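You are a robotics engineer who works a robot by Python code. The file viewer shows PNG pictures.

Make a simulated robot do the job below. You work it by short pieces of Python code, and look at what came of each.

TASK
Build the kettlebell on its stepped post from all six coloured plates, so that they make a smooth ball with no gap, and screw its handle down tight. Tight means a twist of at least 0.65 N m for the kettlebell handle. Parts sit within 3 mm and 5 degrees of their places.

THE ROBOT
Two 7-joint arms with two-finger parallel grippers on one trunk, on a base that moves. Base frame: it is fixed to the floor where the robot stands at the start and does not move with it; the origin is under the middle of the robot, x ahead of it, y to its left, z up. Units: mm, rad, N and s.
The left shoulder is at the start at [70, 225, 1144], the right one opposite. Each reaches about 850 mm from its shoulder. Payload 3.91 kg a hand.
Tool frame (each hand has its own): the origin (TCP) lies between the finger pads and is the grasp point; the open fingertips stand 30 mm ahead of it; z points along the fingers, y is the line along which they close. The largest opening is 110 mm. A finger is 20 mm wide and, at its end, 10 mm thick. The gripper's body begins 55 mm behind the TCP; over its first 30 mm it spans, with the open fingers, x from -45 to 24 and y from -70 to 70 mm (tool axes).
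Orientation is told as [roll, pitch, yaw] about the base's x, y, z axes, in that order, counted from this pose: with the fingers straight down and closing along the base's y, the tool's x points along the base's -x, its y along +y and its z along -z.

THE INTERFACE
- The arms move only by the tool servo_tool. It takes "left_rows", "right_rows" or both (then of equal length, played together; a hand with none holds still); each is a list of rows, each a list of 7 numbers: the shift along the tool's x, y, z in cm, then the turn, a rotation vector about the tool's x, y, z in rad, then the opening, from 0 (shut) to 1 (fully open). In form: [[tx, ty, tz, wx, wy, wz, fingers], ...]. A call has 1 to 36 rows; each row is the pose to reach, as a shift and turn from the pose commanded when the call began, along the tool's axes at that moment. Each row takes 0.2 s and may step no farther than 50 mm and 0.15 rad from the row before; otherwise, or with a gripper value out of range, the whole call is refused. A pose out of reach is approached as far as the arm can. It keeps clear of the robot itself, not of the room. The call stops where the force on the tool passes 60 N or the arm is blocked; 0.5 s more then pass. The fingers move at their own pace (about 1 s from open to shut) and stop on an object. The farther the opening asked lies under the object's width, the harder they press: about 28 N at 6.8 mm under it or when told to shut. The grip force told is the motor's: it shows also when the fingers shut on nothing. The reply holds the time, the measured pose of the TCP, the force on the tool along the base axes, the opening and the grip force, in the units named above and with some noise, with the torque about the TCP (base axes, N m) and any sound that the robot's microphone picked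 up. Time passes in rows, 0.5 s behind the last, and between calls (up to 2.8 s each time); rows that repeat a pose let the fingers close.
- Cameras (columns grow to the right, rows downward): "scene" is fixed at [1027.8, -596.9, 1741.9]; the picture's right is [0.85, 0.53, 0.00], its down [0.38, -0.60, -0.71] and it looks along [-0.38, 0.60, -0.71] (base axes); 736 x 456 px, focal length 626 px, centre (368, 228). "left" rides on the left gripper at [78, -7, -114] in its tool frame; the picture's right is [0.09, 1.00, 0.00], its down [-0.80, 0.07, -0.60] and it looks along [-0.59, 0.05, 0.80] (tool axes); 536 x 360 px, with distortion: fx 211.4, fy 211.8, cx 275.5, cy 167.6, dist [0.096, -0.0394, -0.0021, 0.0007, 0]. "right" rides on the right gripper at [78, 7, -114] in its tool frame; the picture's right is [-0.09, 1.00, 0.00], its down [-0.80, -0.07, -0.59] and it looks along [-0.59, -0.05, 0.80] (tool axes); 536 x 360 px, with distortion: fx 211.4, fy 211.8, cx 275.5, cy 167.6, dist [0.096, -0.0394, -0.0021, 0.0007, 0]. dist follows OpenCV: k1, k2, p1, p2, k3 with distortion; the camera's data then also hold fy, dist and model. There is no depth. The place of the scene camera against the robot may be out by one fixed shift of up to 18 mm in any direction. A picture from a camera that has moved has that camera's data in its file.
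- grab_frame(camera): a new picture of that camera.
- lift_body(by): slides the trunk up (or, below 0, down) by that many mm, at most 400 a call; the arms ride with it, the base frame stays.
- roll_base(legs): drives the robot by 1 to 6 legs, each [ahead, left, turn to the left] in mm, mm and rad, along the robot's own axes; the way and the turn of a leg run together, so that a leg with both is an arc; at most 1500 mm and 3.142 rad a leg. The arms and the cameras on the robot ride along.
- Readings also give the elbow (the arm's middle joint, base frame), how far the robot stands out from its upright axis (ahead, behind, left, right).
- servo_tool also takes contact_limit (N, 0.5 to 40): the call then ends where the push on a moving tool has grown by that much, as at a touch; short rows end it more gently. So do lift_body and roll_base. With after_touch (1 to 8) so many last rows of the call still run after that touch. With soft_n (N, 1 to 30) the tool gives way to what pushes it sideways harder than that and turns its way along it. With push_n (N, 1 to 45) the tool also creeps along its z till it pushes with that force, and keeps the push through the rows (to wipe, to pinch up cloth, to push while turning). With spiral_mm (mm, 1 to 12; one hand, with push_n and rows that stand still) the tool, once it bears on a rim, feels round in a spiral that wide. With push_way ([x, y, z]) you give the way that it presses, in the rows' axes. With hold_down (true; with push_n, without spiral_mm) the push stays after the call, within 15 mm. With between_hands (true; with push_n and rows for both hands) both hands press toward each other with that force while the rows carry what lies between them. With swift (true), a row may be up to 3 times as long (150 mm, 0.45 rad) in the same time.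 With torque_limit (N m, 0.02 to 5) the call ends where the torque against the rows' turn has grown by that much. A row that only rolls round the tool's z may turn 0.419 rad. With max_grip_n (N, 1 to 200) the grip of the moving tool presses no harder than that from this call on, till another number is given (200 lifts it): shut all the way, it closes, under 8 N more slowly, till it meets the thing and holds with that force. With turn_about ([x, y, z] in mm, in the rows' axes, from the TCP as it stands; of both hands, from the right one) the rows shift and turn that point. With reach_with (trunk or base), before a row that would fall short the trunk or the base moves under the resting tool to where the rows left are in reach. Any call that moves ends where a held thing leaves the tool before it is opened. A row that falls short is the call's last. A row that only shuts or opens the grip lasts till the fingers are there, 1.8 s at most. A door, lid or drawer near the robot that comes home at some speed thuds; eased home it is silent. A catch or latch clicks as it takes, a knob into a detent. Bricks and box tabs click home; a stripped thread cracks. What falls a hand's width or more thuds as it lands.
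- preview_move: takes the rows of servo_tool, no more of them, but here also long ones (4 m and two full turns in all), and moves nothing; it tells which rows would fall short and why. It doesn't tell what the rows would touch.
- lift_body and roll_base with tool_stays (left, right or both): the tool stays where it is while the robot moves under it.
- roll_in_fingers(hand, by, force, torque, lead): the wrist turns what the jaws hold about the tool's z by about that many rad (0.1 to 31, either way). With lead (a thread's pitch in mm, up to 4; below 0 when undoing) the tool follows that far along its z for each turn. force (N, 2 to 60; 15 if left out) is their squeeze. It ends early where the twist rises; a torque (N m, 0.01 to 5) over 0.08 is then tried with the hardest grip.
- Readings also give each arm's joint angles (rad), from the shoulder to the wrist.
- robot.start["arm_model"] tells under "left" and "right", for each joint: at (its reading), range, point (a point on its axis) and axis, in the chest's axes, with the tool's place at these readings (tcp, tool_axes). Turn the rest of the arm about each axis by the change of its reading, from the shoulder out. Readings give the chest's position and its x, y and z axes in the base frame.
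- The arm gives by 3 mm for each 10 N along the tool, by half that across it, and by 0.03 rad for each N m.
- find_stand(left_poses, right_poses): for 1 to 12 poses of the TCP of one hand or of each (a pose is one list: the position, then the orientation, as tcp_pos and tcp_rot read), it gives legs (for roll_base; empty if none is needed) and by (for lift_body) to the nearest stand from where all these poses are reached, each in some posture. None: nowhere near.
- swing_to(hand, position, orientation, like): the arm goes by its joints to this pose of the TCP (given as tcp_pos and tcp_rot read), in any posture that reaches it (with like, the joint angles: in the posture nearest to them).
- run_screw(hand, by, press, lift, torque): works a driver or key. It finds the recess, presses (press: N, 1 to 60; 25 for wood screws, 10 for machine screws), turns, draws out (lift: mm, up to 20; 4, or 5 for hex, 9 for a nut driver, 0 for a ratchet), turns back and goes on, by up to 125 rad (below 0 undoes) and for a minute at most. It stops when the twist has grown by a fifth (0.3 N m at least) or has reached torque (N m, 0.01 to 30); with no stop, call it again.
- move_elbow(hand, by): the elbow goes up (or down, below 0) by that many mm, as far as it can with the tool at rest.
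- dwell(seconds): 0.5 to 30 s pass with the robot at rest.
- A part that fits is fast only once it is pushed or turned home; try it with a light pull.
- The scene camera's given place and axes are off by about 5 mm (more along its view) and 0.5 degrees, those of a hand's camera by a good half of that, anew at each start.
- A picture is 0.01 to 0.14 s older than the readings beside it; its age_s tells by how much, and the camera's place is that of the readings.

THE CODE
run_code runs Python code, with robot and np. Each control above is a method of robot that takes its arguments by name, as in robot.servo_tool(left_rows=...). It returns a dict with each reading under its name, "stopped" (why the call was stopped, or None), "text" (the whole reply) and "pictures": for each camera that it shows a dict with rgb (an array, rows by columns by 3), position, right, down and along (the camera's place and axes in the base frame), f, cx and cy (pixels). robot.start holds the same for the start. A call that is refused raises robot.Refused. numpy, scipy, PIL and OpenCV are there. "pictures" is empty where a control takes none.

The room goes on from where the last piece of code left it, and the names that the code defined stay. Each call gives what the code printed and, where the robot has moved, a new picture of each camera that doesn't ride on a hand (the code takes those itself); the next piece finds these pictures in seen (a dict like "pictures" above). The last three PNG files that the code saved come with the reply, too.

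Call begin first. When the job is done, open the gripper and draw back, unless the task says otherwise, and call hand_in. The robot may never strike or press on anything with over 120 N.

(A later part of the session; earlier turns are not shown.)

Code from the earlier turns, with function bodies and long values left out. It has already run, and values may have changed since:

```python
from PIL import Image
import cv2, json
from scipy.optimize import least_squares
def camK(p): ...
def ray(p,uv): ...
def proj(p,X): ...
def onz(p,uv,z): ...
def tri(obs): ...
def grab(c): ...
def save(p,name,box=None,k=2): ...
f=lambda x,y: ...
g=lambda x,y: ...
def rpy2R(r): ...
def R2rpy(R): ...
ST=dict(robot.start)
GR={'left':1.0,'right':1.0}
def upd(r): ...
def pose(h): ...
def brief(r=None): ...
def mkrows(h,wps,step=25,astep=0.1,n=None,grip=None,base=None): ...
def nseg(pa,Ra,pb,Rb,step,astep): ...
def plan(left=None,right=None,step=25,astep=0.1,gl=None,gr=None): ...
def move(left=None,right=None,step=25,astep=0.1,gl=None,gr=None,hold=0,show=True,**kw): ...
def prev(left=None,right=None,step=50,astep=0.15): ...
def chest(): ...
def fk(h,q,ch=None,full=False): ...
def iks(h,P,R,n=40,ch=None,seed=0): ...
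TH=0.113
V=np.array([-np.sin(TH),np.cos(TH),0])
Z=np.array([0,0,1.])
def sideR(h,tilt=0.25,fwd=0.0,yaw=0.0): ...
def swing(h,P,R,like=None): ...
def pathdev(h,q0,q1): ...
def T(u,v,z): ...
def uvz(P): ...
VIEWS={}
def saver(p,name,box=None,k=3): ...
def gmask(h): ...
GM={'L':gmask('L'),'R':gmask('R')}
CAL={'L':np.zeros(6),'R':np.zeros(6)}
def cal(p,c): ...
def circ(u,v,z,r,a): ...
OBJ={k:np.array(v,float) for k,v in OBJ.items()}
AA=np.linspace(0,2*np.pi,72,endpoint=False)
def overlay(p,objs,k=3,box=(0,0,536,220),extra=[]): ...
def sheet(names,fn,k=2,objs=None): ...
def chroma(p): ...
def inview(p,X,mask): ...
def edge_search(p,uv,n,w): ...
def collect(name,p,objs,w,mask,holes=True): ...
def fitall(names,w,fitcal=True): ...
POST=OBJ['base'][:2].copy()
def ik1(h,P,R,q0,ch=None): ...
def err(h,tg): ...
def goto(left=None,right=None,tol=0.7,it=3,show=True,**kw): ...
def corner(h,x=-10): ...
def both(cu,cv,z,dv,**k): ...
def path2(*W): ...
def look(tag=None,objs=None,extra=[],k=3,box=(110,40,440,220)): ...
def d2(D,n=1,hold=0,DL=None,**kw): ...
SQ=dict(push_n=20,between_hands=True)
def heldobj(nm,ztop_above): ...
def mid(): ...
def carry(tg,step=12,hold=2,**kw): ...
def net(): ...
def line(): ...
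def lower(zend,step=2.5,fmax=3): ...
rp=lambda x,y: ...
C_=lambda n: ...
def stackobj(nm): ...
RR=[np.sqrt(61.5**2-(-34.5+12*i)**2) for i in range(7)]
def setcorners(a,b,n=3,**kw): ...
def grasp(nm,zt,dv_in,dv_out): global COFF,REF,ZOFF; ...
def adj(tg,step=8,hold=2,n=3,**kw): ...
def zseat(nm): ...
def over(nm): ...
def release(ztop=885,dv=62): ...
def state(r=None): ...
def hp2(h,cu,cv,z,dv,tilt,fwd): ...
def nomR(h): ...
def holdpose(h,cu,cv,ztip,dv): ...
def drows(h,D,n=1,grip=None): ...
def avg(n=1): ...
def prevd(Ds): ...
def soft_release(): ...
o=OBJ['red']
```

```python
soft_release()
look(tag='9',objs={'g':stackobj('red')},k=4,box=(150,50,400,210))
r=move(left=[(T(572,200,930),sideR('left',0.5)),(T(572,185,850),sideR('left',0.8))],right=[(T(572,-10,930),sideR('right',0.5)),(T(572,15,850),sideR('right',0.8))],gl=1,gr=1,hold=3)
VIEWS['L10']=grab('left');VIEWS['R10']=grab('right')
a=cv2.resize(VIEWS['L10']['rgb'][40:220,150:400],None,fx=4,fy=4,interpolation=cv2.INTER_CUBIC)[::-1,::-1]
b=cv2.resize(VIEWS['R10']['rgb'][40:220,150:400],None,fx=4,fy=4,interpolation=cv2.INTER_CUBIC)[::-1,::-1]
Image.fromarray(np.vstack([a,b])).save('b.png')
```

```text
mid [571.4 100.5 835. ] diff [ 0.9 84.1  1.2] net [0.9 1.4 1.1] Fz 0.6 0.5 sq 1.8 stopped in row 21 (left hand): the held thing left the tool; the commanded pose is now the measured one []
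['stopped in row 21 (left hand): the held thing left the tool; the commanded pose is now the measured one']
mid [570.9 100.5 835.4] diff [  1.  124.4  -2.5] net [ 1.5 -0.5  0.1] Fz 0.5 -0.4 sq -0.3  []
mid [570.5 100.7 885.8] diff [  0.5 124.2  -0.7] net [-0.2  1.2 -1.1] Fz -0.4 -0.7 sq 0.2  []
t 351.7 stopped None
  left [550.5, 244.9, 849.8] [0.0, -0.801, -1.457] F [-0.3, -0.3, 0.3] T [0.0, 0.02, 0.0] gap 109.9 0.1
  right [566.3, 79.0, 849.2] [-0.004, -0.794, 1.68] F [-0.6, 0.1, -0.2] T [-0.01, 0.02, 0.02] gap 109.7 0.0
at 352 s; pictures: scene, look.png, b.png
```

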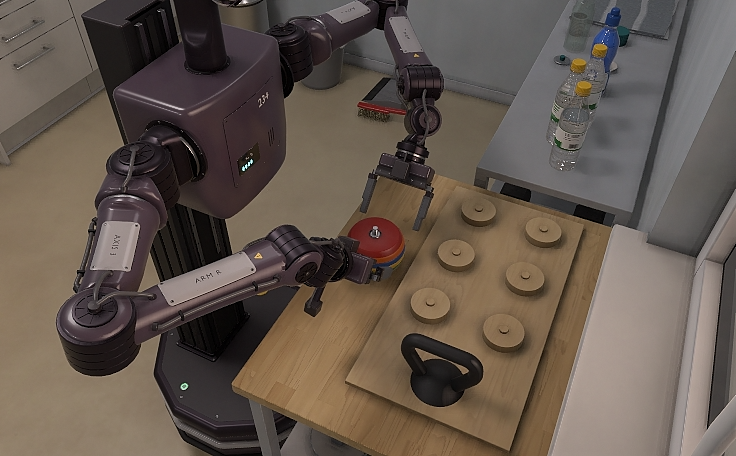

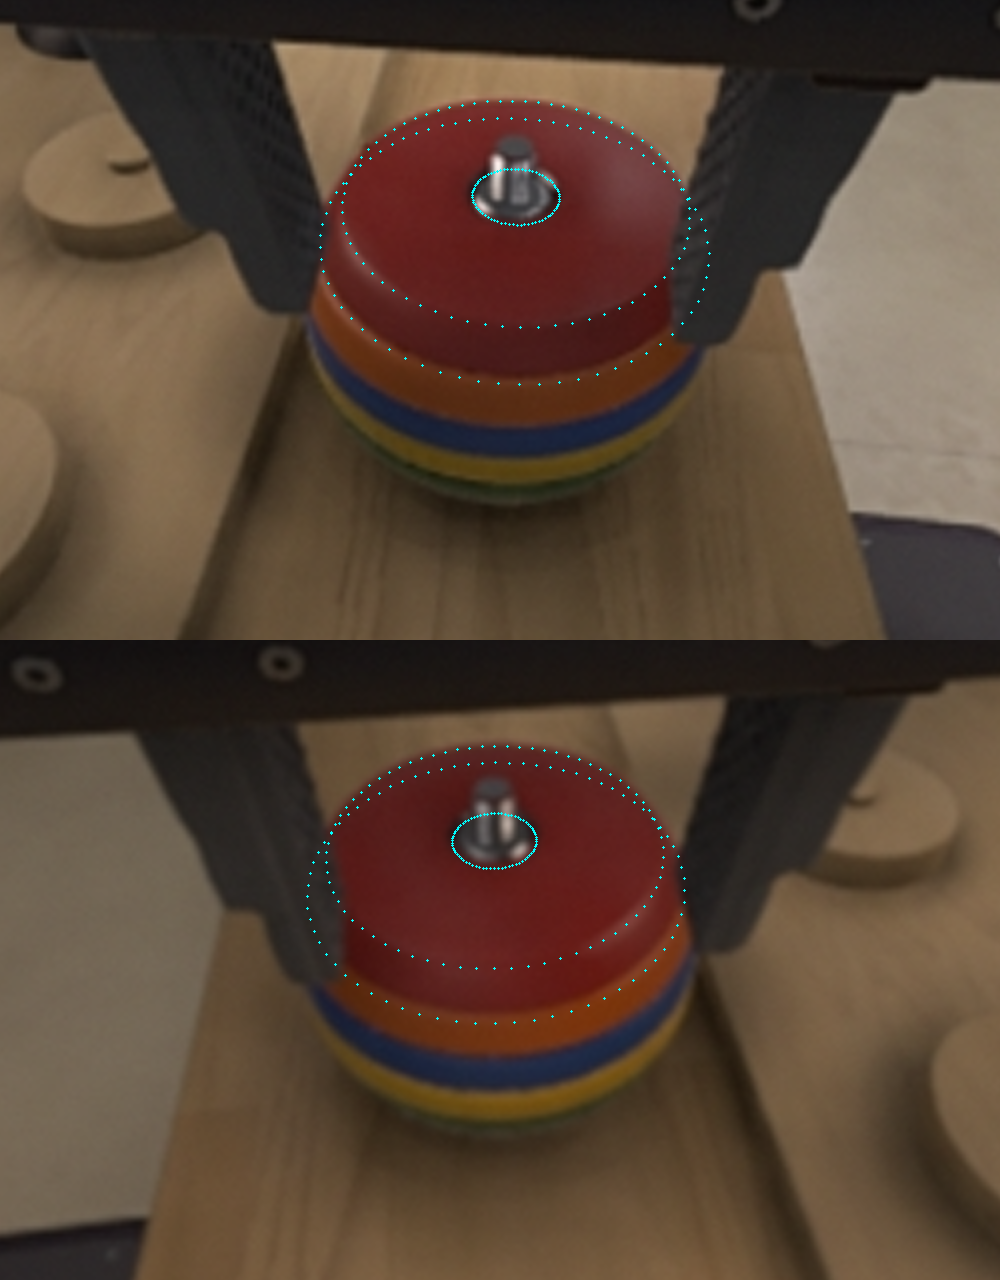

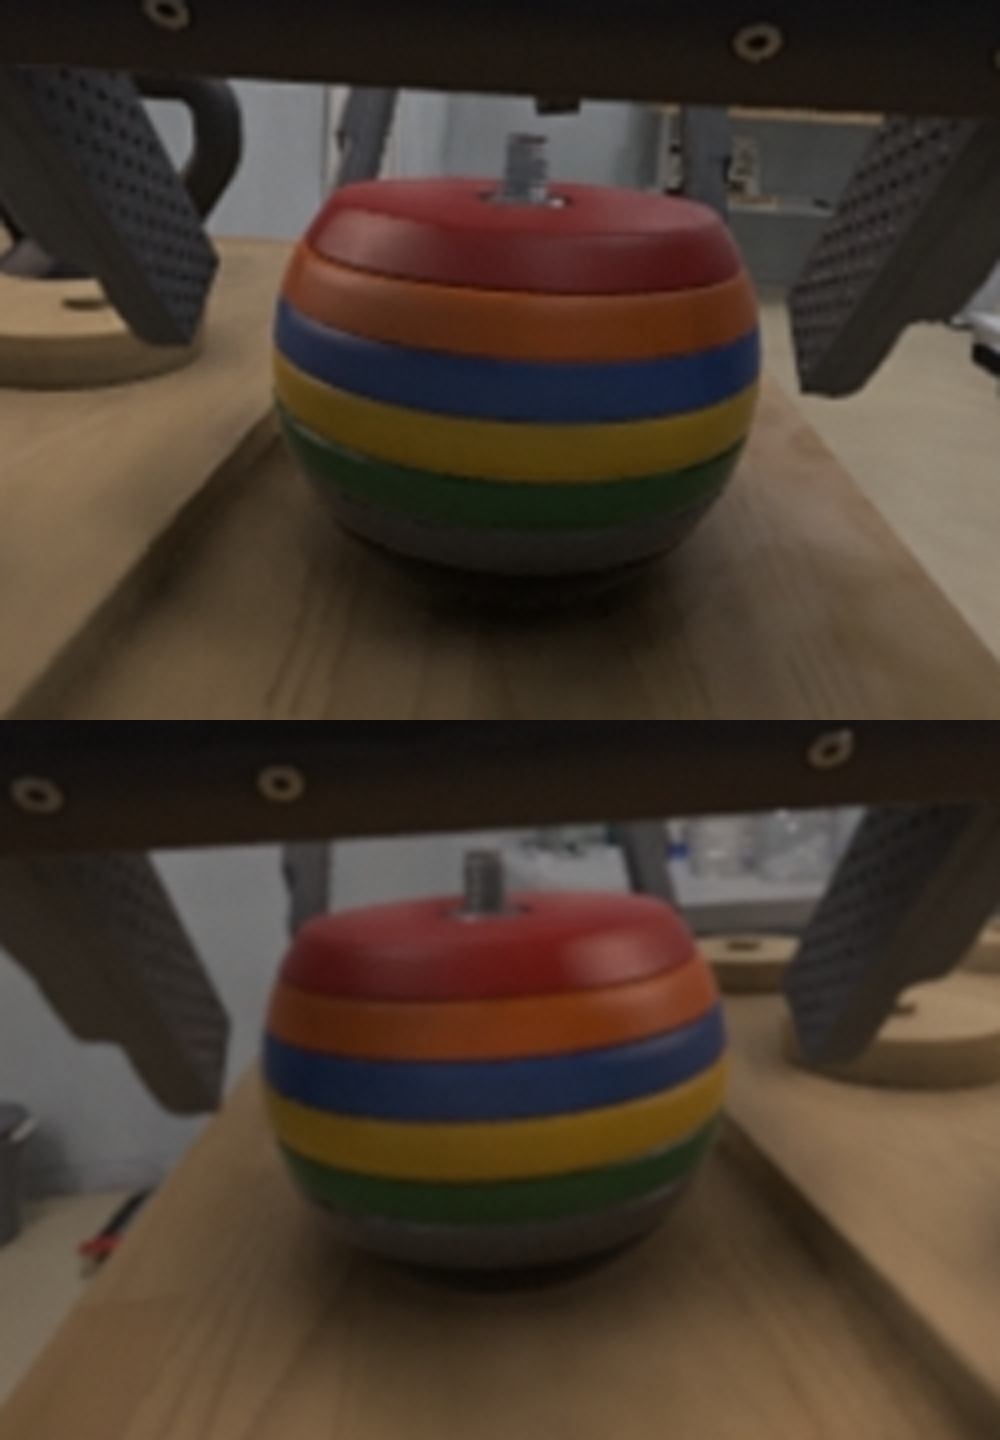

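```python
q4=lambda x,y,y0=0,top=220:(400-x/4-.5,top-(y-y0)/4-.5)
print([(uvz(X).round(1),e) for X,e in [tri([(C_('L10'),q4(529,135)),(C_('R10'),q4(484,852,720)),(C_('L9'),q4(515,146,0,210)),(C_('R9'),q4(493,788,640,210))])]])
r=move(left=[(T(572,220,930),sideR('left',0.5)),(T(600,280,980),sideR('left',0.3))],right=[(T(572,-20,930),sideR('right',0.5)),(T(640,-110,930),rpy2R([0,-0.2,TH+0.8]))],show=False)
r=move(right=(T(700,-114,900),rpy2R([0,-0.45,TH])),hold=3);print(ST['right_joint angles'])
VIEWS['R11']=grab('right');saver(VIEWS['R11'],'a.png',(130,20,410,220),4)
r=move(right=(T(798,-114,925),rpy2R([0,0,TH])),hold=3);print(ST['right_joint angles'])
VIEWS['R12']=grab('right');saver(VIEWS['R12'],'b.png',(130,20,410,220),4)
```

```text
[(array([572.3, 101.8, 862.3]), [0.6, 1.1, 1.1, 1.2])]
t 357.2 stopped None
  left [562.1, 348.5, 980.9] [0.001, -0.292, -1.457] F [-0.1, 0.3, -0.1] T [0.0, -0.04, -0.01] gap 109.9 0.0
  right [710.0, -35.8, 899.1] [0.004, -0.453, 0.11] F [-0.7, -0.4, -1.1] T [0.0, 0.0, -0.02] gap 109.7 0.0
[2.15, 0.84, -2.011, 2.093, -1.227, -0.098, 2.794]
t 359.8 stopped None
  left [562.0, 348.8, 980.7] [0.0, -0.297, -1.457] F [-0.4, 0.0, -0.2] T [-0.01, 0.03, 0.0] gap 109.9 0.0
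  right [804.2, -23.8, 924.7] [-0.004, 0.0, 0.111] F [0.0, 0.5, 0.4] T [-0.03, 0.01, -0.03] gap 109.7 0.0
[2.121, 0.321, -2.225, 1.189, -1.351, 0.642, 2.339]
at 360 s; pictures: scene, a.png, b.png
```

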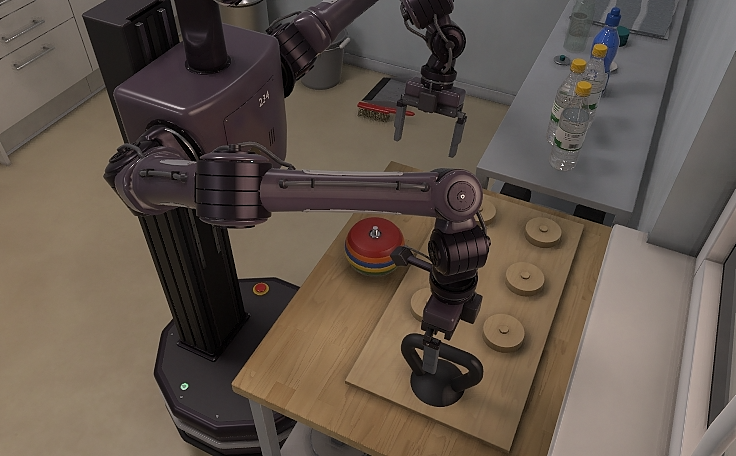

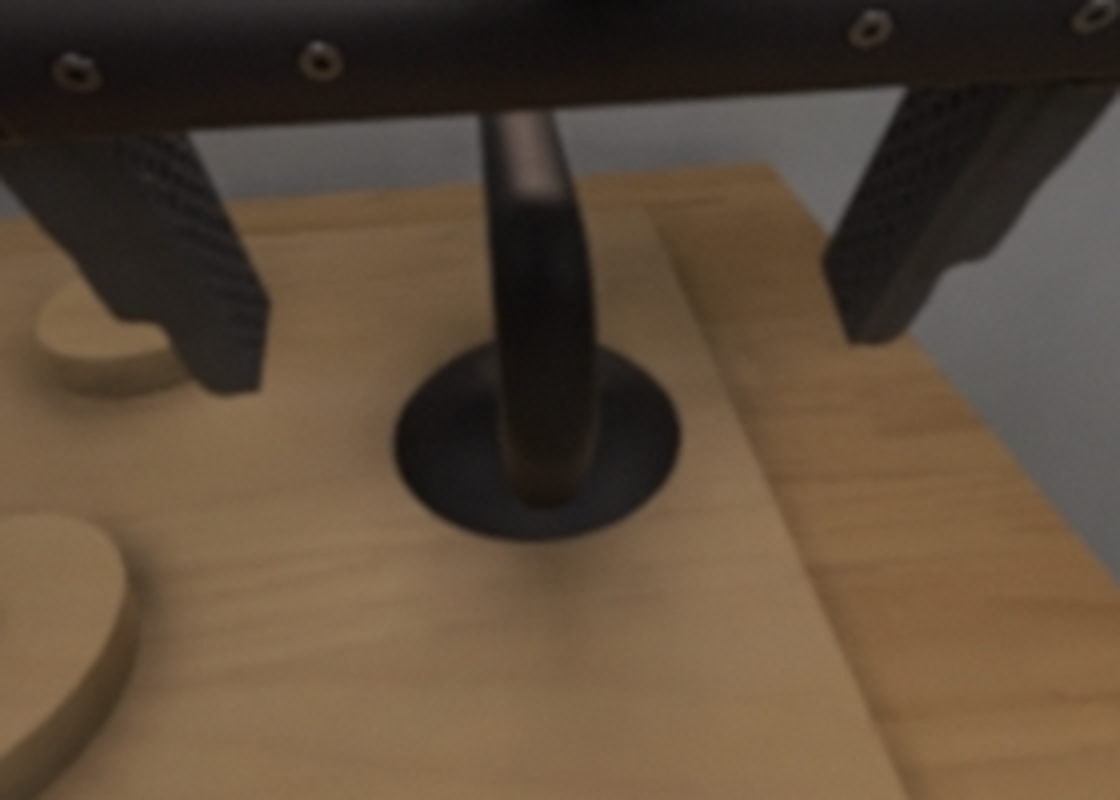

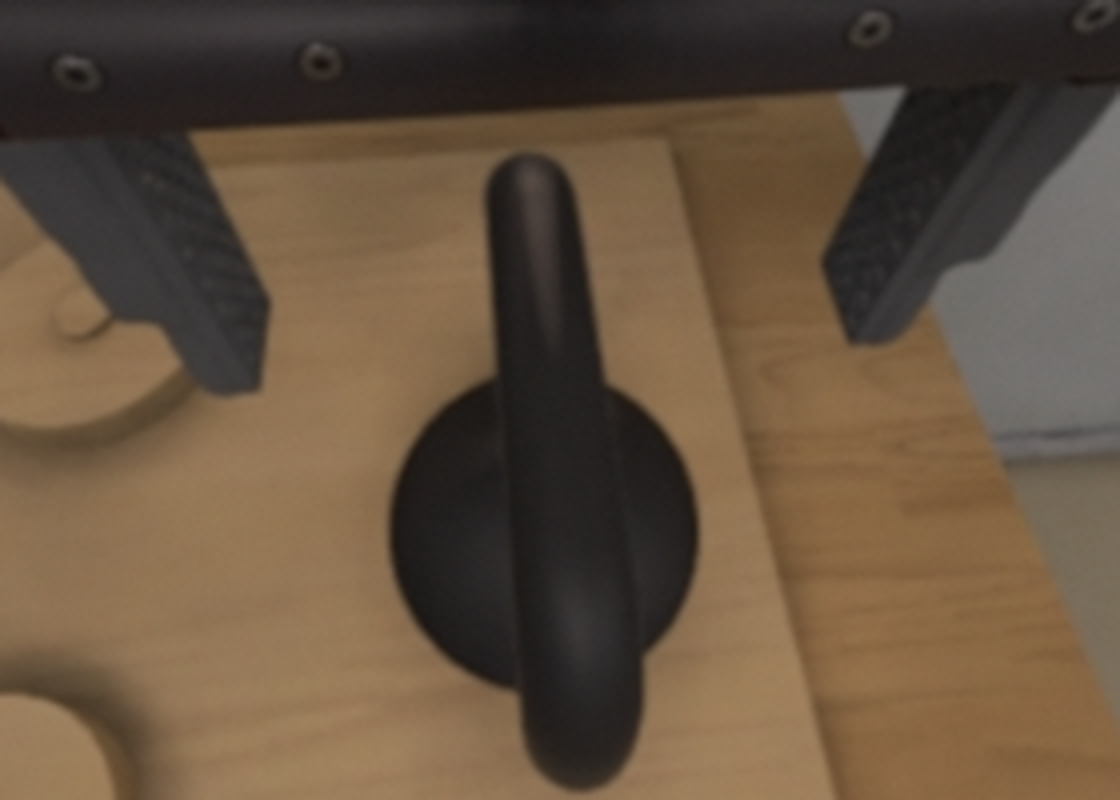

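```python
r=move(right=(T(790,-150,930),sideR('right',0.3,0.1)),hold=3,show=False)
VIEWS['R13']=grab('right')
r=move(right=(T(790,-180,915),sideR('right',0.55,0.1)),hold=3,show=False)
VIEWS['R14']=grab('right')
def fitcirc(names,x0,ws=(5,3,2),fixr=None,fixz=None):
    x=np.array(x0,float)
    for w in ws:
        obs=[]
        for n in names:
            p=C_(n);X=circ(*x,AA);ok,uv=inview(p,X,GM[n[0]])
            t=proj(p,circ(*x,AA+.01))-uv;t/=np.linalg.norm(t,axis=1)[:,None];nn=np.c_[t[:,1],-t[:,0]]
            if not ok.any(): continue
            e,good=edge_search(p,uv[ok],nn[ok],w);obs.append((p,AA[ok][good],e[good],nn[ok][good]))
        def res(y):
            r=np.concatenate([((proj(p,circ(*y,a))-e)*nn).sum(1) for p,a,e,nn in obs if len(a)])
            r=np.sign(r)*np.sqrt(np.log1p((r/0.6)**2))*0.6
            return np.r_[r,0 if fixr is None else (y[3]-fixr)*30,0 if fixz is None else (y[2]-fixz)*30]
        s=least_squares(res,x);x=s.x
    return x,np.median(np.abs(s.fun))
nm=['R5','R11','R12','R13','R14']
HC,e=fitcirc(nm,[798,-115,771,48.7]);print(HC,e)
for n in nm: print(n,fitcirc([n],HC,ws=(2,),fixr=HC[3],fixz=HC[2]))
ims=[overlay(C_(n),{},3,(130,20,410,220),[tuple(HC)]) for n in nm[1:]]
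Image.fromarray(np.vstack([np.hstack(ims[:2]),np.hstack(ims[2:])])).save('a.png')
```

```text
[ 798.6   -114.039  770.699   46.928] 0.2718119322675191
R5 (array([ 798.867, -114.333,  770.699,   46.928]), np.float64(0.0675649172157374))
R11 (array([ 798.612, -113.949,  770.698,   46.926]), np.float64(0.13043934338908592))
R12 (array([ 797.646, -113.758,  770.699,   46.928]), np.float64(0.10625242607074656))
R13 (array([ 798.247, -115.105,  770.699,   46.927]), np.float64(0.12067525320873285))
R14 (array([ 798.779, -113.739,  770.7  ,   46.934]), np.float64(0.21266998243072166))
at 366 s; pictures: scene, a.png
```

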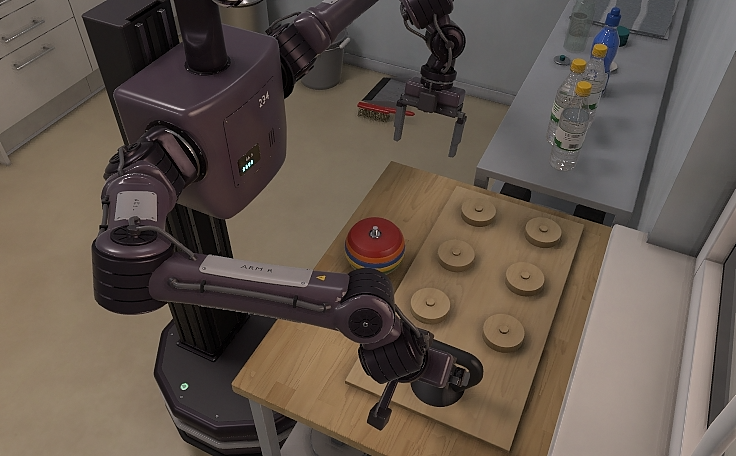

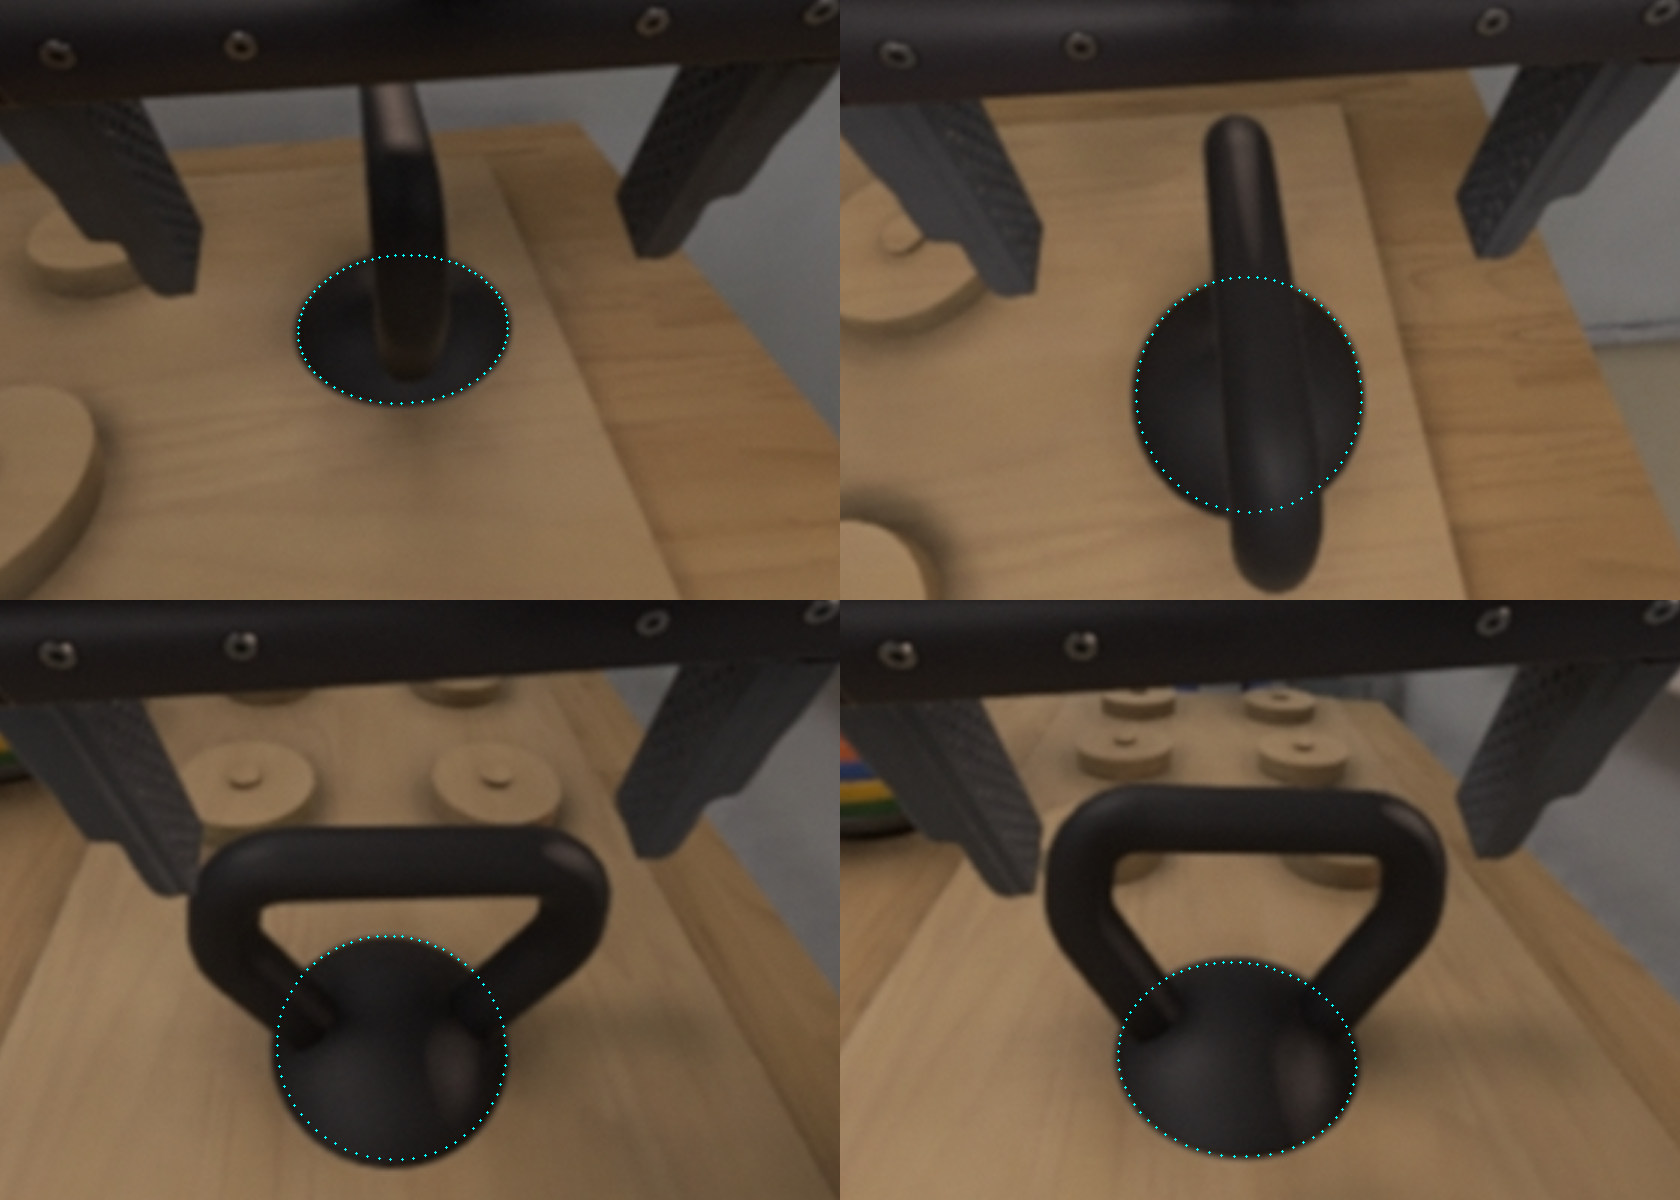

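```python
def onv(p,uv,v):
    c,d=ray(p,uv);return uvz(c+d*(v-c@V)/(d@V))
k3=lambda x,y:(410-x/3-.5,220-y/3-.5);k4=lambda x,y:(410-x/4-.5,220-y/4-.5)
print('bar',onv(C_('R14'),k3(410,(187+252)/2),HC[1]),onv(C_('R13'),k3(400,(226+299)/2),HC[1]))
print('ends',onv(C_('R14'),k3(205,280),HC[1]),onv(C_('R14'),k3(606,275),HC[1]))
for a,b in [((491,260),(590,260)),((517,600),(636,600))]:
    A,B=uvz(onz(C_('R12'),k4(*a),864)),uvz(onz(C_('R12'),k4(*b),864));print((A+B)/2,np.linalg.norm(A-B))
c,C=chest();print(uvz(c))
for dz in [0,70]:
  ch=(c+dz*Z,C)
  for nm_,P in [('pick',T(798.5,-114,865)),('over',T(572,101,975)),('on',T(572,101,940))]:
    q,e,m=ik1('right',P,rpy2R([0,0,TH+0.8]),np.array([2.12,0.32,-2.2,1.5,-1.2,0.5,1.5]),ch);print(dz,nm_,q.round(2),round(e,1),round(m,2))
```

```text
bar [ 796.791 -114.039  869.855] [ 794.667 -114.039  867.857]
ends [ 725.761 -114.039  844.36 ] [ 871.031 -114.039  849.407]
[ 830.841 -114.238  864.   ] 25.08882603721357
[ 752.337 -114.327  864.   ] 23.185663779495595
[ 202.767   67.164 1071.8  ]
0 pick [ 2.03  0.32 -2.27  1.21 -1.21  0.6   1.62] 0.0 0.26
0 over [ 2.41  0.14 -1.88  1.85 -1.15  0.75  2.52] 0.0 0.32
0 on [ 2.33  0.13 -1.88  1.88 -1.14  0.65  2.54] 0.0 0.33
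70 pick [ 1.85  0.35 -2.19  1.17 -1.19  0.44  1.6 ] 0.0 0.28
70 over [ 2.24  0.12 -1.9   1.89 -1.13  0.55  2.56] 0.0 0.34
70 on [ 2.15  0.11 -1.92  1.9  -1.12  0.46  2.56] 0.0 0.34
at 366 s; pictures: none, as the robot has not moved
```

```python
USE_NOM=False
r=move(right=[(T(790,-150,960),sideR('right',0.2,0.0)),(T(798.5,-114.2,930),rpy2R([0,0,TH+np.pi/2+0.3])),(T(798.5,-114.2,925),rpy2R([0,0,TH+np.pi]))],astep=0.14,gr=0.6,hold=2)
RH=rpy2R([0,0,TH+np.pi])
r=goto(right=(T(798.5,-114.2,915),RH),tol=1,it=2)
r=move(right=(T(798.5,-114.2,866),RH),step=6,contact_limit=5,show=False);print(r['stopped'])
r=goto(right=(T(798.5,-114.2,866),RH),tol=1,it=2)
VIEWS['R15']=grab('right');Image.fromarray(overlay(C_('R15'),{},4,(130,20,410,220),[tuple(HC)])).save('a.png')
```

```text
t 369.7 stopped None
  left [563.2, 348.6, 981.0] [0.0, -0.294, -1.457] F [-0.8, 0.1, 0.2] T [0.02, 0.01, -0.02] gap 109.9 0.1
  right [807.4, -20.3, 923.9] [0.006, -0.001, -3.036] F [0.2, -0.3, -0.5] T [-0.02, 0.0, 0.01] gap 65.8 0.1
stopped None {'right': [array([-0.3,  0.4, -1.4]), array([ 0.002, -0.005, -0.001])]}
   right F [ 0.1  0.7 -0.4] q [2.175, 0.276, -2.382, 1.225, -1.187, 0.75, -0.714]
None
stopped None {'right': [array([ 0.4,  0.1, -0.3]), array([-0.002,  0.004, -0.002])]}
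   right F [ 0.7 -0.5  0.7] q [2.073, 0.326, -2.323, 1.26, -1.15, 0.618, -0.681]
at 375 s; pictures: scene, a.png
```

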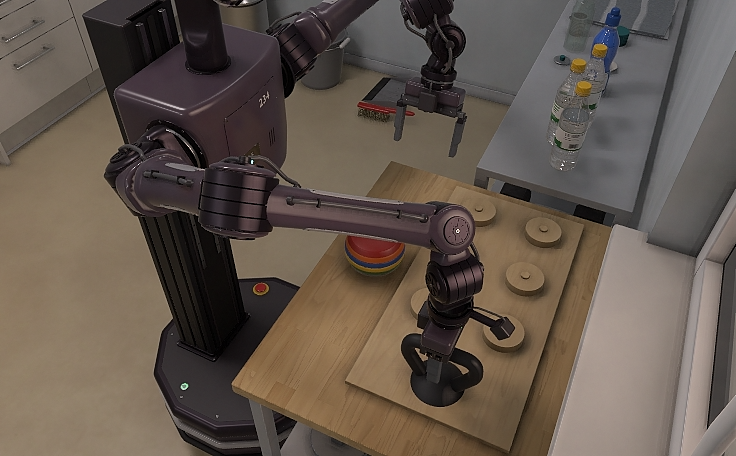

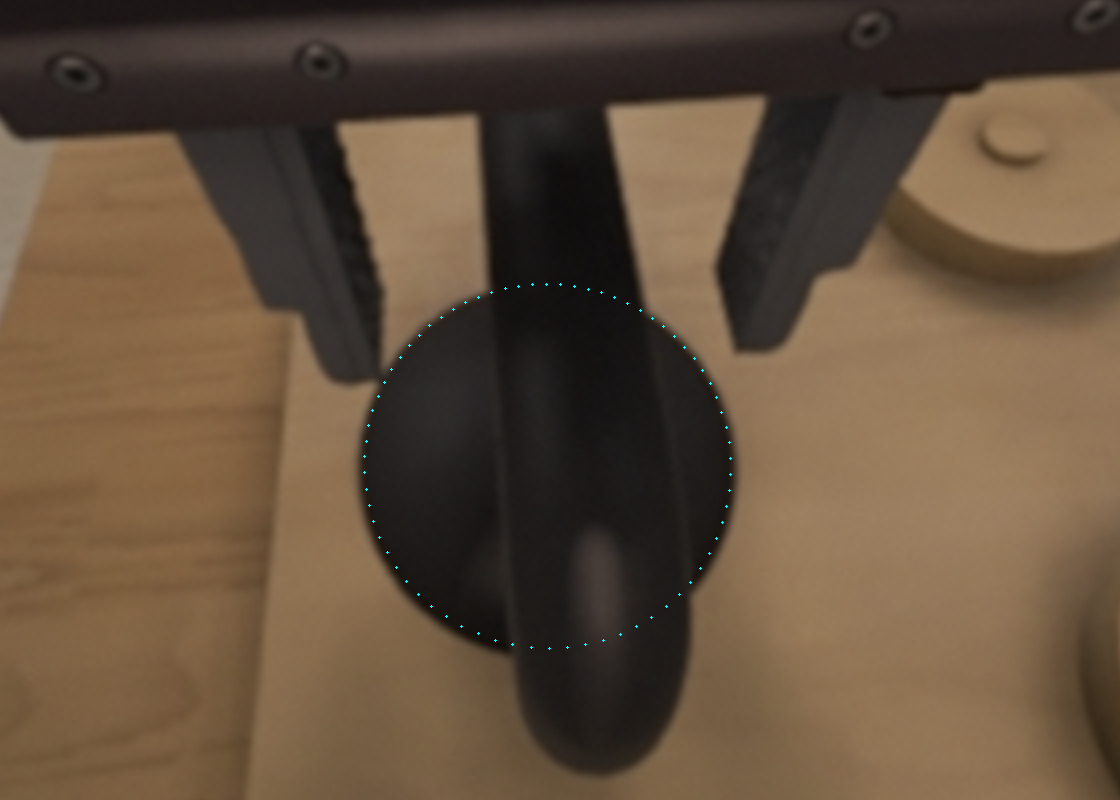

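```python
def one(h='right'):
    p,R=pose(h)
    ex=[l for l in ST['text'].split('\n') if not any(l.startswith(x) for x in ['time','left','right_','trunk travel','robot x','stands out','chest ','stopped'])]
    print('p',uvz(p).round(1),'rpy',R2rpy(R).round(3),'F',uvz(ST[h+'_force']).round(1),'T',uvz(ST[h+'_wrist_torque']).round(2),'gap',ST[h+'_finger_gap'],ST[h+'_gripper_force'],'j7',ST[h+'_joint angles'][6],ST['stopped'] or '',ex)
def grip(h,gq,n=3,**kw):
    GR[h]=gq;return upd(robot.servo_tool(**{h+'_rows':[[0,0,0,0,0,0,gq]]*n},**kw))
r=grip('right',0.27,2);r=grip('right',0,4);one()
PG,RG=pose('right')
r=upd(robot.servo_tool(right_rows=drows('right',[0,0,20],5)+drows('right',[0,0,20],1)*3));one()
VIEWS['R16']=grab('right')
p,R=pose('right');CAPT=RG.T@(T(*HC[:3])-PG);print('cap in tool',CAPT)
cp=uvz(p+R@CAPT)
Image.fromarray(overlay(C_('R16'),{},4,(130,20,410,220),[(*cp,HC[3])])).save('a.png')
```

```text
p [ 797.9 -114.4  866.2] rpy [ 0.     0.003 -3.027] F [-1.9 -2.1  0. ] T [0.09 0.05 0.04] gap 23.9 28.2 j7 -0.682  ["right joints allow a turn about the tool's z of: [3.84, -2.443]"]
p [ 799.6 -115.8  886.1] rpy [-0.002  0.003 -3.027] F [  0.1  -0.1 -11.7] T [0.01 0.02 0.  ] gap 23.9 28.0 j7 -0.703  ["right joints allow a turn about the tool's z of: [3.84, -2.443]"]
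cap in tool [ 0.425 -0.359 95.503]
at 380 s; pictures: scene, a.png
```

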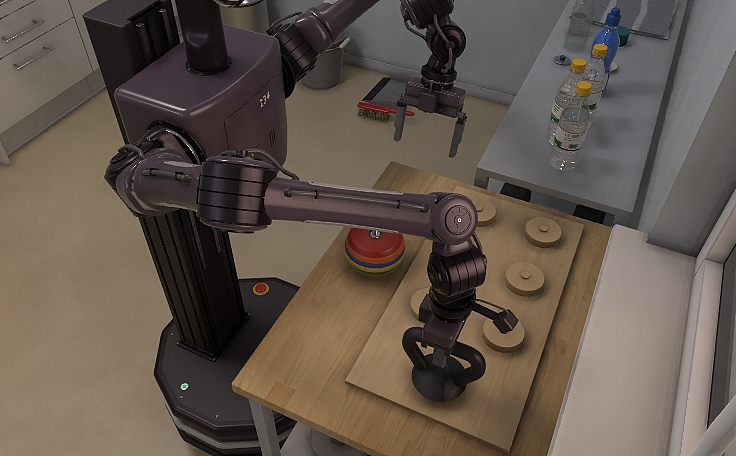

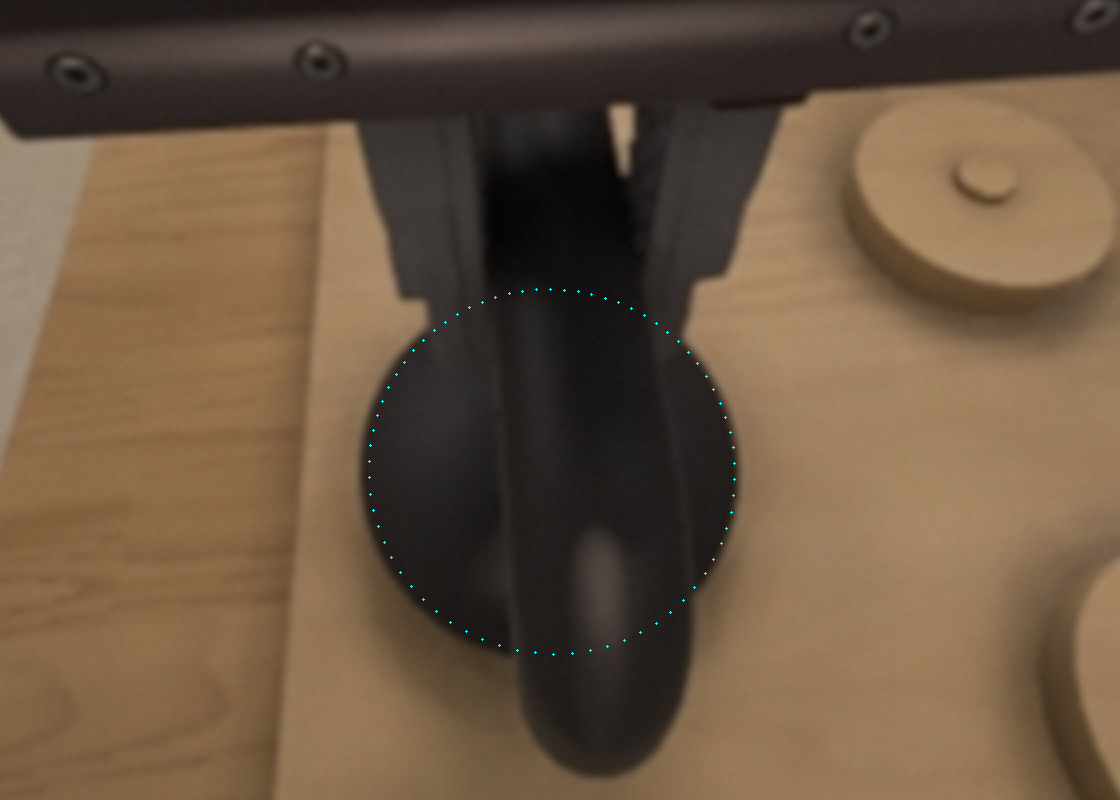

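```python
STUD=np.array([571.9,101.1])
YAW0=TH+np.pi+2.5
Ry=lambda y:rpy2R([0,0,y])
r=move(right=[(T(790,-110,990),RH),(T(*STUD,990),Ry(TH+np.pi+1.2))],step=15,astep=0.1,show=False);one()
r=move(right=[(T(*STUD,985),Ry(YAW0))],astep=0.12,show=False);one()
r=goto(right=(T(*STUD,968),Ry(YAW0)),tol=0.8,it=2,step=5);one()
r=move(left=[(T(572,250,930),sideR('left',0.6)),(T(572,205,845),sideR('left',0.85))],hold=3,show=False);one('left')
def side(tag=None,extra=[],box=(170,70,380,220),k=5,fn='a.png'):
    p=grab('left')
    if tag: VIEWS['L'+tag]=p
    Image.fromarray(overlay(cal(p,CAL['L']),{},k,box,extra)).save(fn)
side('17')
VIEWS['R17']=grab('right');Image.fromarray(overlay(C_('R17'),{},4,(130,20,410,220),[])).save('b.png')
```

```text
p [570.7 101.3 990.1] rpy [-0.003  0.004 -1.831] F [ -0.1  -0.1 -11.8] T [-0.02  0.03  0.01] gap 23.9 27.6 j7 -1.004  ["right joints allow a turn about the tool's z of: [4.014, -2.443]"]
p [572.9 102.3 987.6] rpy [-0.003  0.005 -0.527] F [  0.2  -0.3 -10.7] T [-0.   -0.02  0.  ] gap 23.9 27.7 j7 -2.197  ["right joints allow a turn about the tool's z of: [5.411, -1.047]"]
stopped None {'right': [array([-0.2,  0.3,  0.6]), array([0.   , 0.002, 0.   ])]}
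   right F [ -0.4   0.8 -12.4] q [2.599, 0.091, -2.068, 1.92, -0.819, 0.827, -2.171]
p [572.1 100.8 967.4] rpy [ 0.001 -0.002 -0.529] F [ -0.4   0.8 -12.4] T [-0.   -0.03  0.03] gap 23.9 28.3 j7 -2.171  ["right joints allow a turn about the tool's z of: [5.411, -1.222]"]
p [571.3 203.5 843.5] rpy [ 0.003 -0.847 -1.464] F [0.2 0.2 0.4] T [-0.   -0.01 -0.02] gap 109.9 0.0 j7 0.984  []
at 392 s; pictures: scene, a.png, b.png
```

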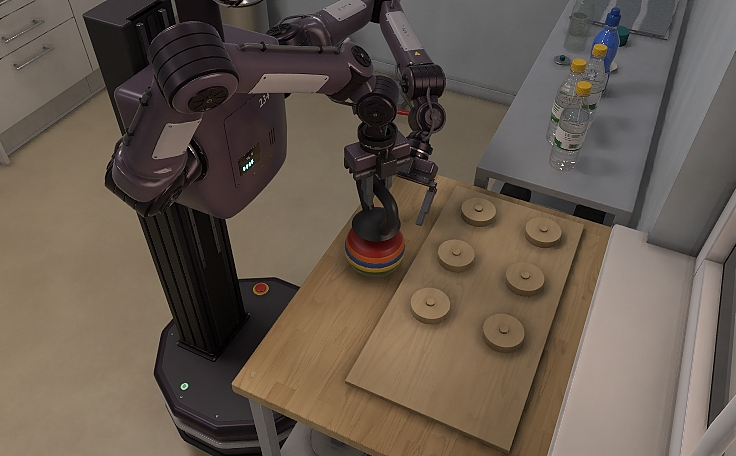

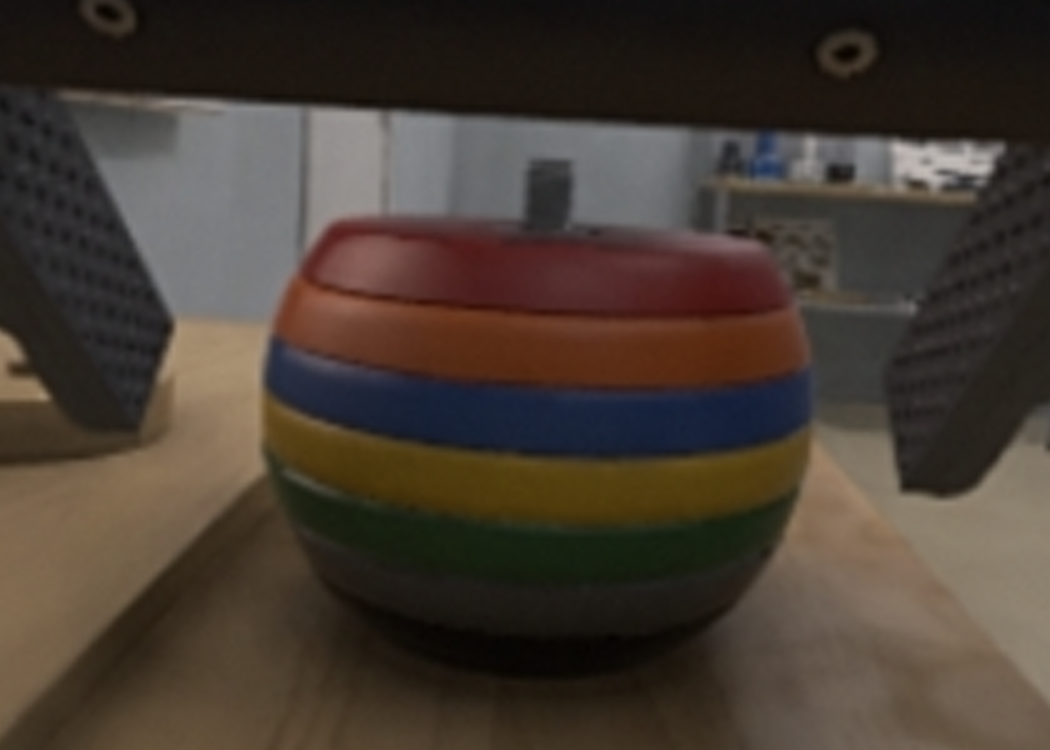

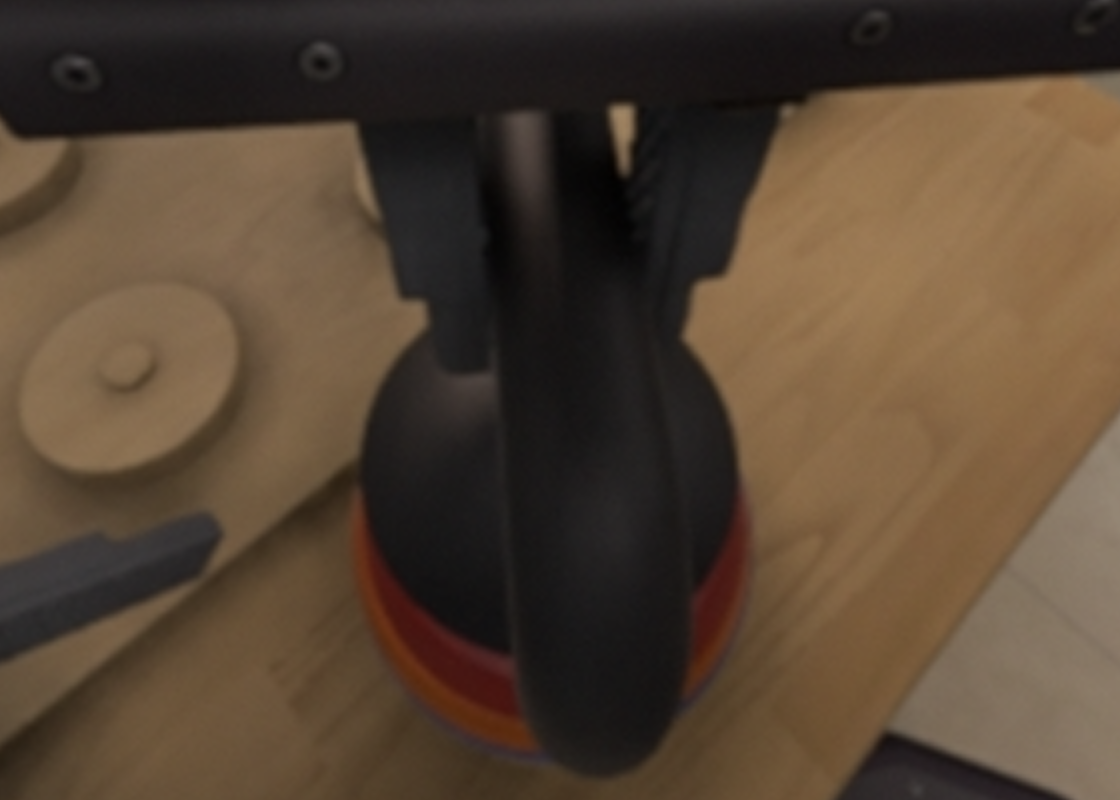

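```python
r=move(left=[(T(572,200,865),sideR('left',1.05))],hold=3,show=False);one('left')
one()
p,R=pose('right');cp=uvz(p+R@CAPT);print(cp)
side('18',extra=[(*cp,48.3),(*STUD,845.2,48.7),(*STUD,862.3,5)],box=(190,100,360,220),k=7)
side(box=(190,100,360,220),k=7,fn='b.png')
```

```text
p [573.2 200.5 867.3] rpy [ 0.001 -1.055 -1.458] F [-0.   0.8  0.2] T [0.   0.04 0.01] gap 109.9 0.1 j7 0.976  []
p [571.9 100.4 967.8] rpy [ 0.003 -0.003 -0.527] F [ -0.5   0.7 -11. ] T [-0.02  0.    0.01] gap 23.9 27.7 j7 -2.173  []
[571.709 100.381 872.295]
at 393 s; pictures: scene, a.png, b.png
```

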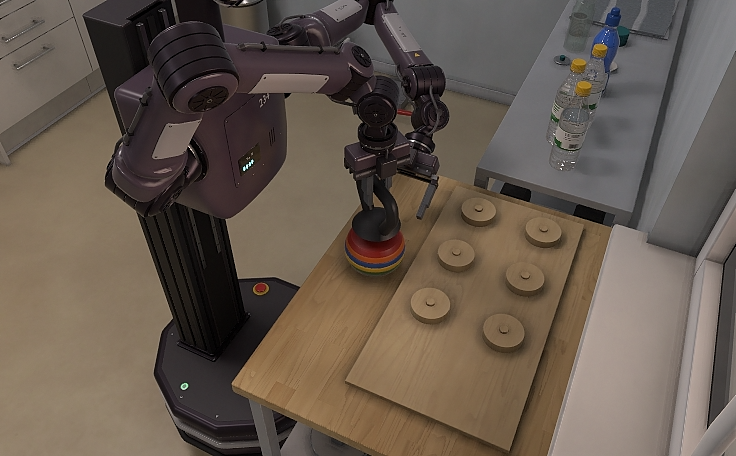

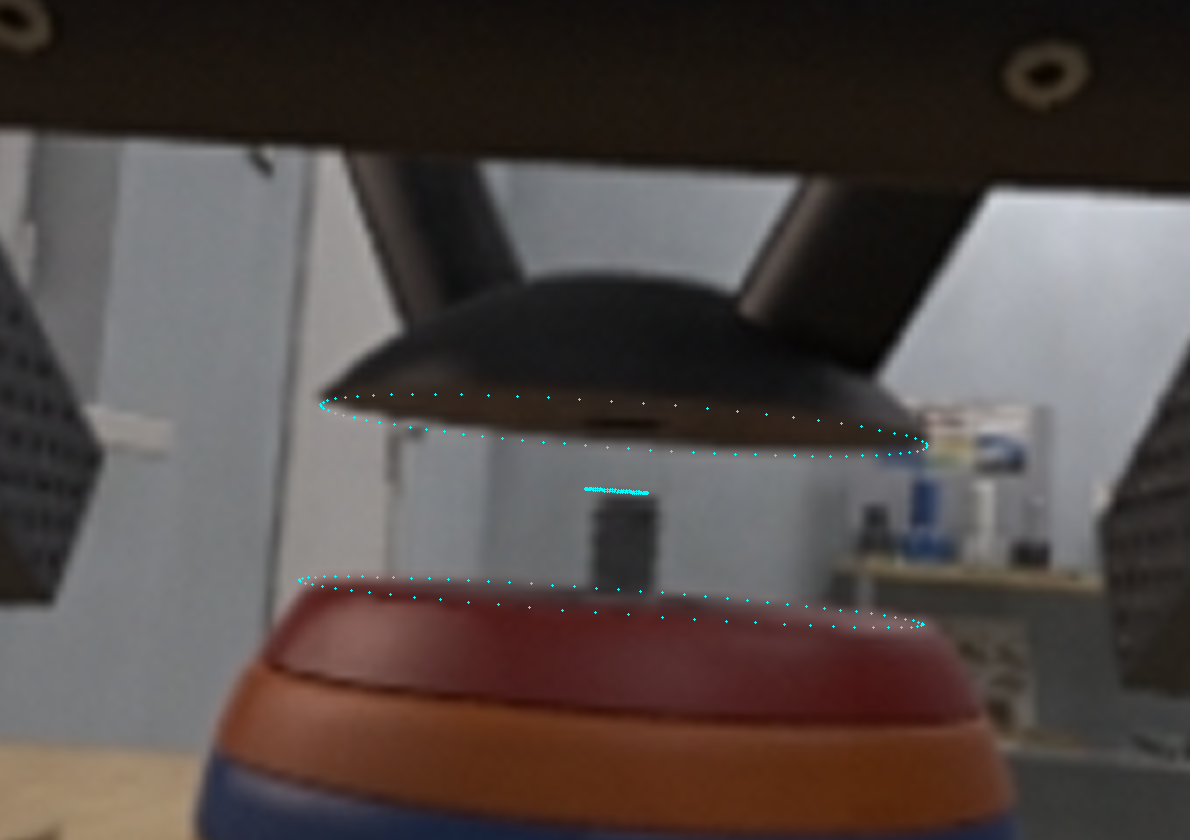

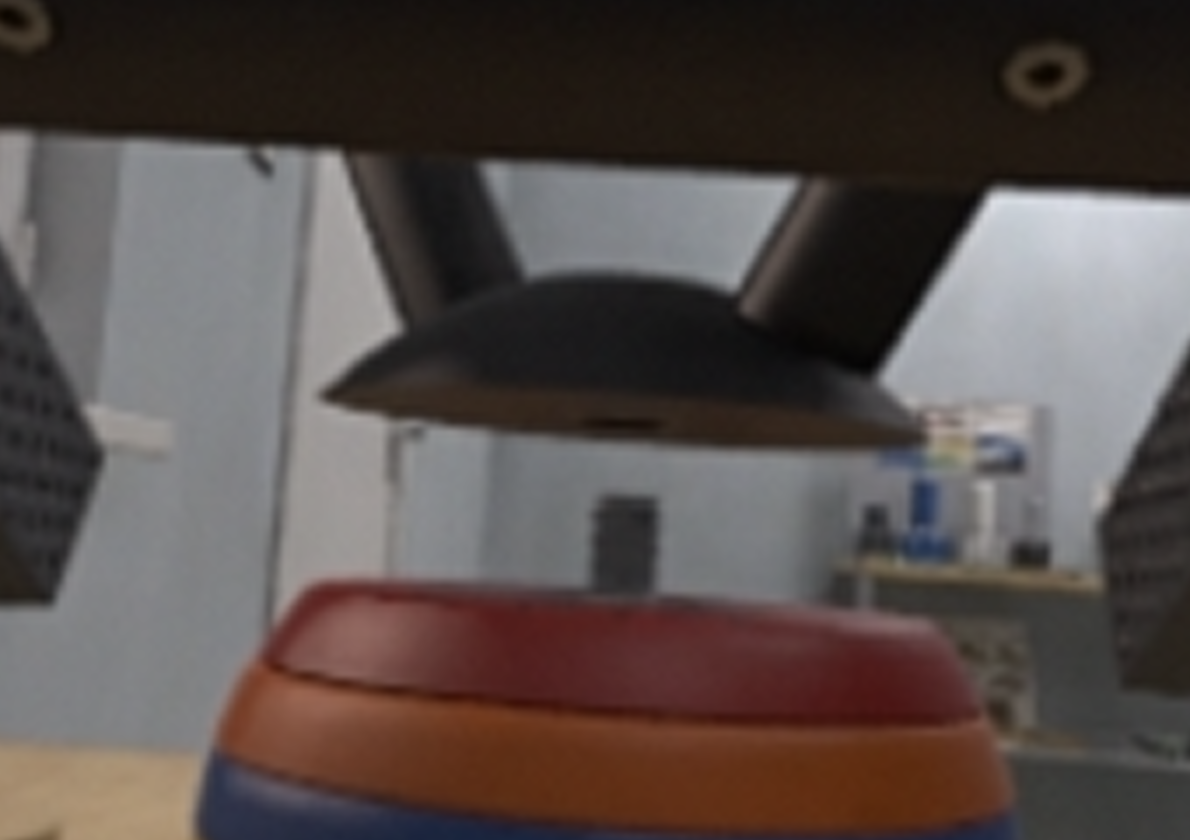

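```python
VIEWS['R18']=grab('right')
p,R=pose('right');cp=uvz(p+R@CAPT)
x,e=fitcirc(['R18'],[*cp,47.3],ws=(2.5,2),fixr=47.3,fixz=cp[2]);print('cap',x,e)
for i in [4,5]:
    x,e=fitcirc(['R18'],[*STUD,773.2+12*i,RR[i]],ws=(1.5,1.5),fixr=RR[i],fixz=773.2+12*i);print(i,x,e)
Image.fromarray(overlay(C_('R18'),{},7,(200,20,350,150),[(*cp,47.3)]+[(*STUD,773.2+12*i,RR[i]) for i in [4,5,6]])).save('a.png')
```

```text
cap [573.399 102.071 872.296  47.301] 0.11483867316182546
4 [572.366 100.989 821.2    60.   ] 0.09107583033614465
5 [571.958 100.865 833.2    55.964] 0.1449390891267363
at 393 s; pictures: a.png
```

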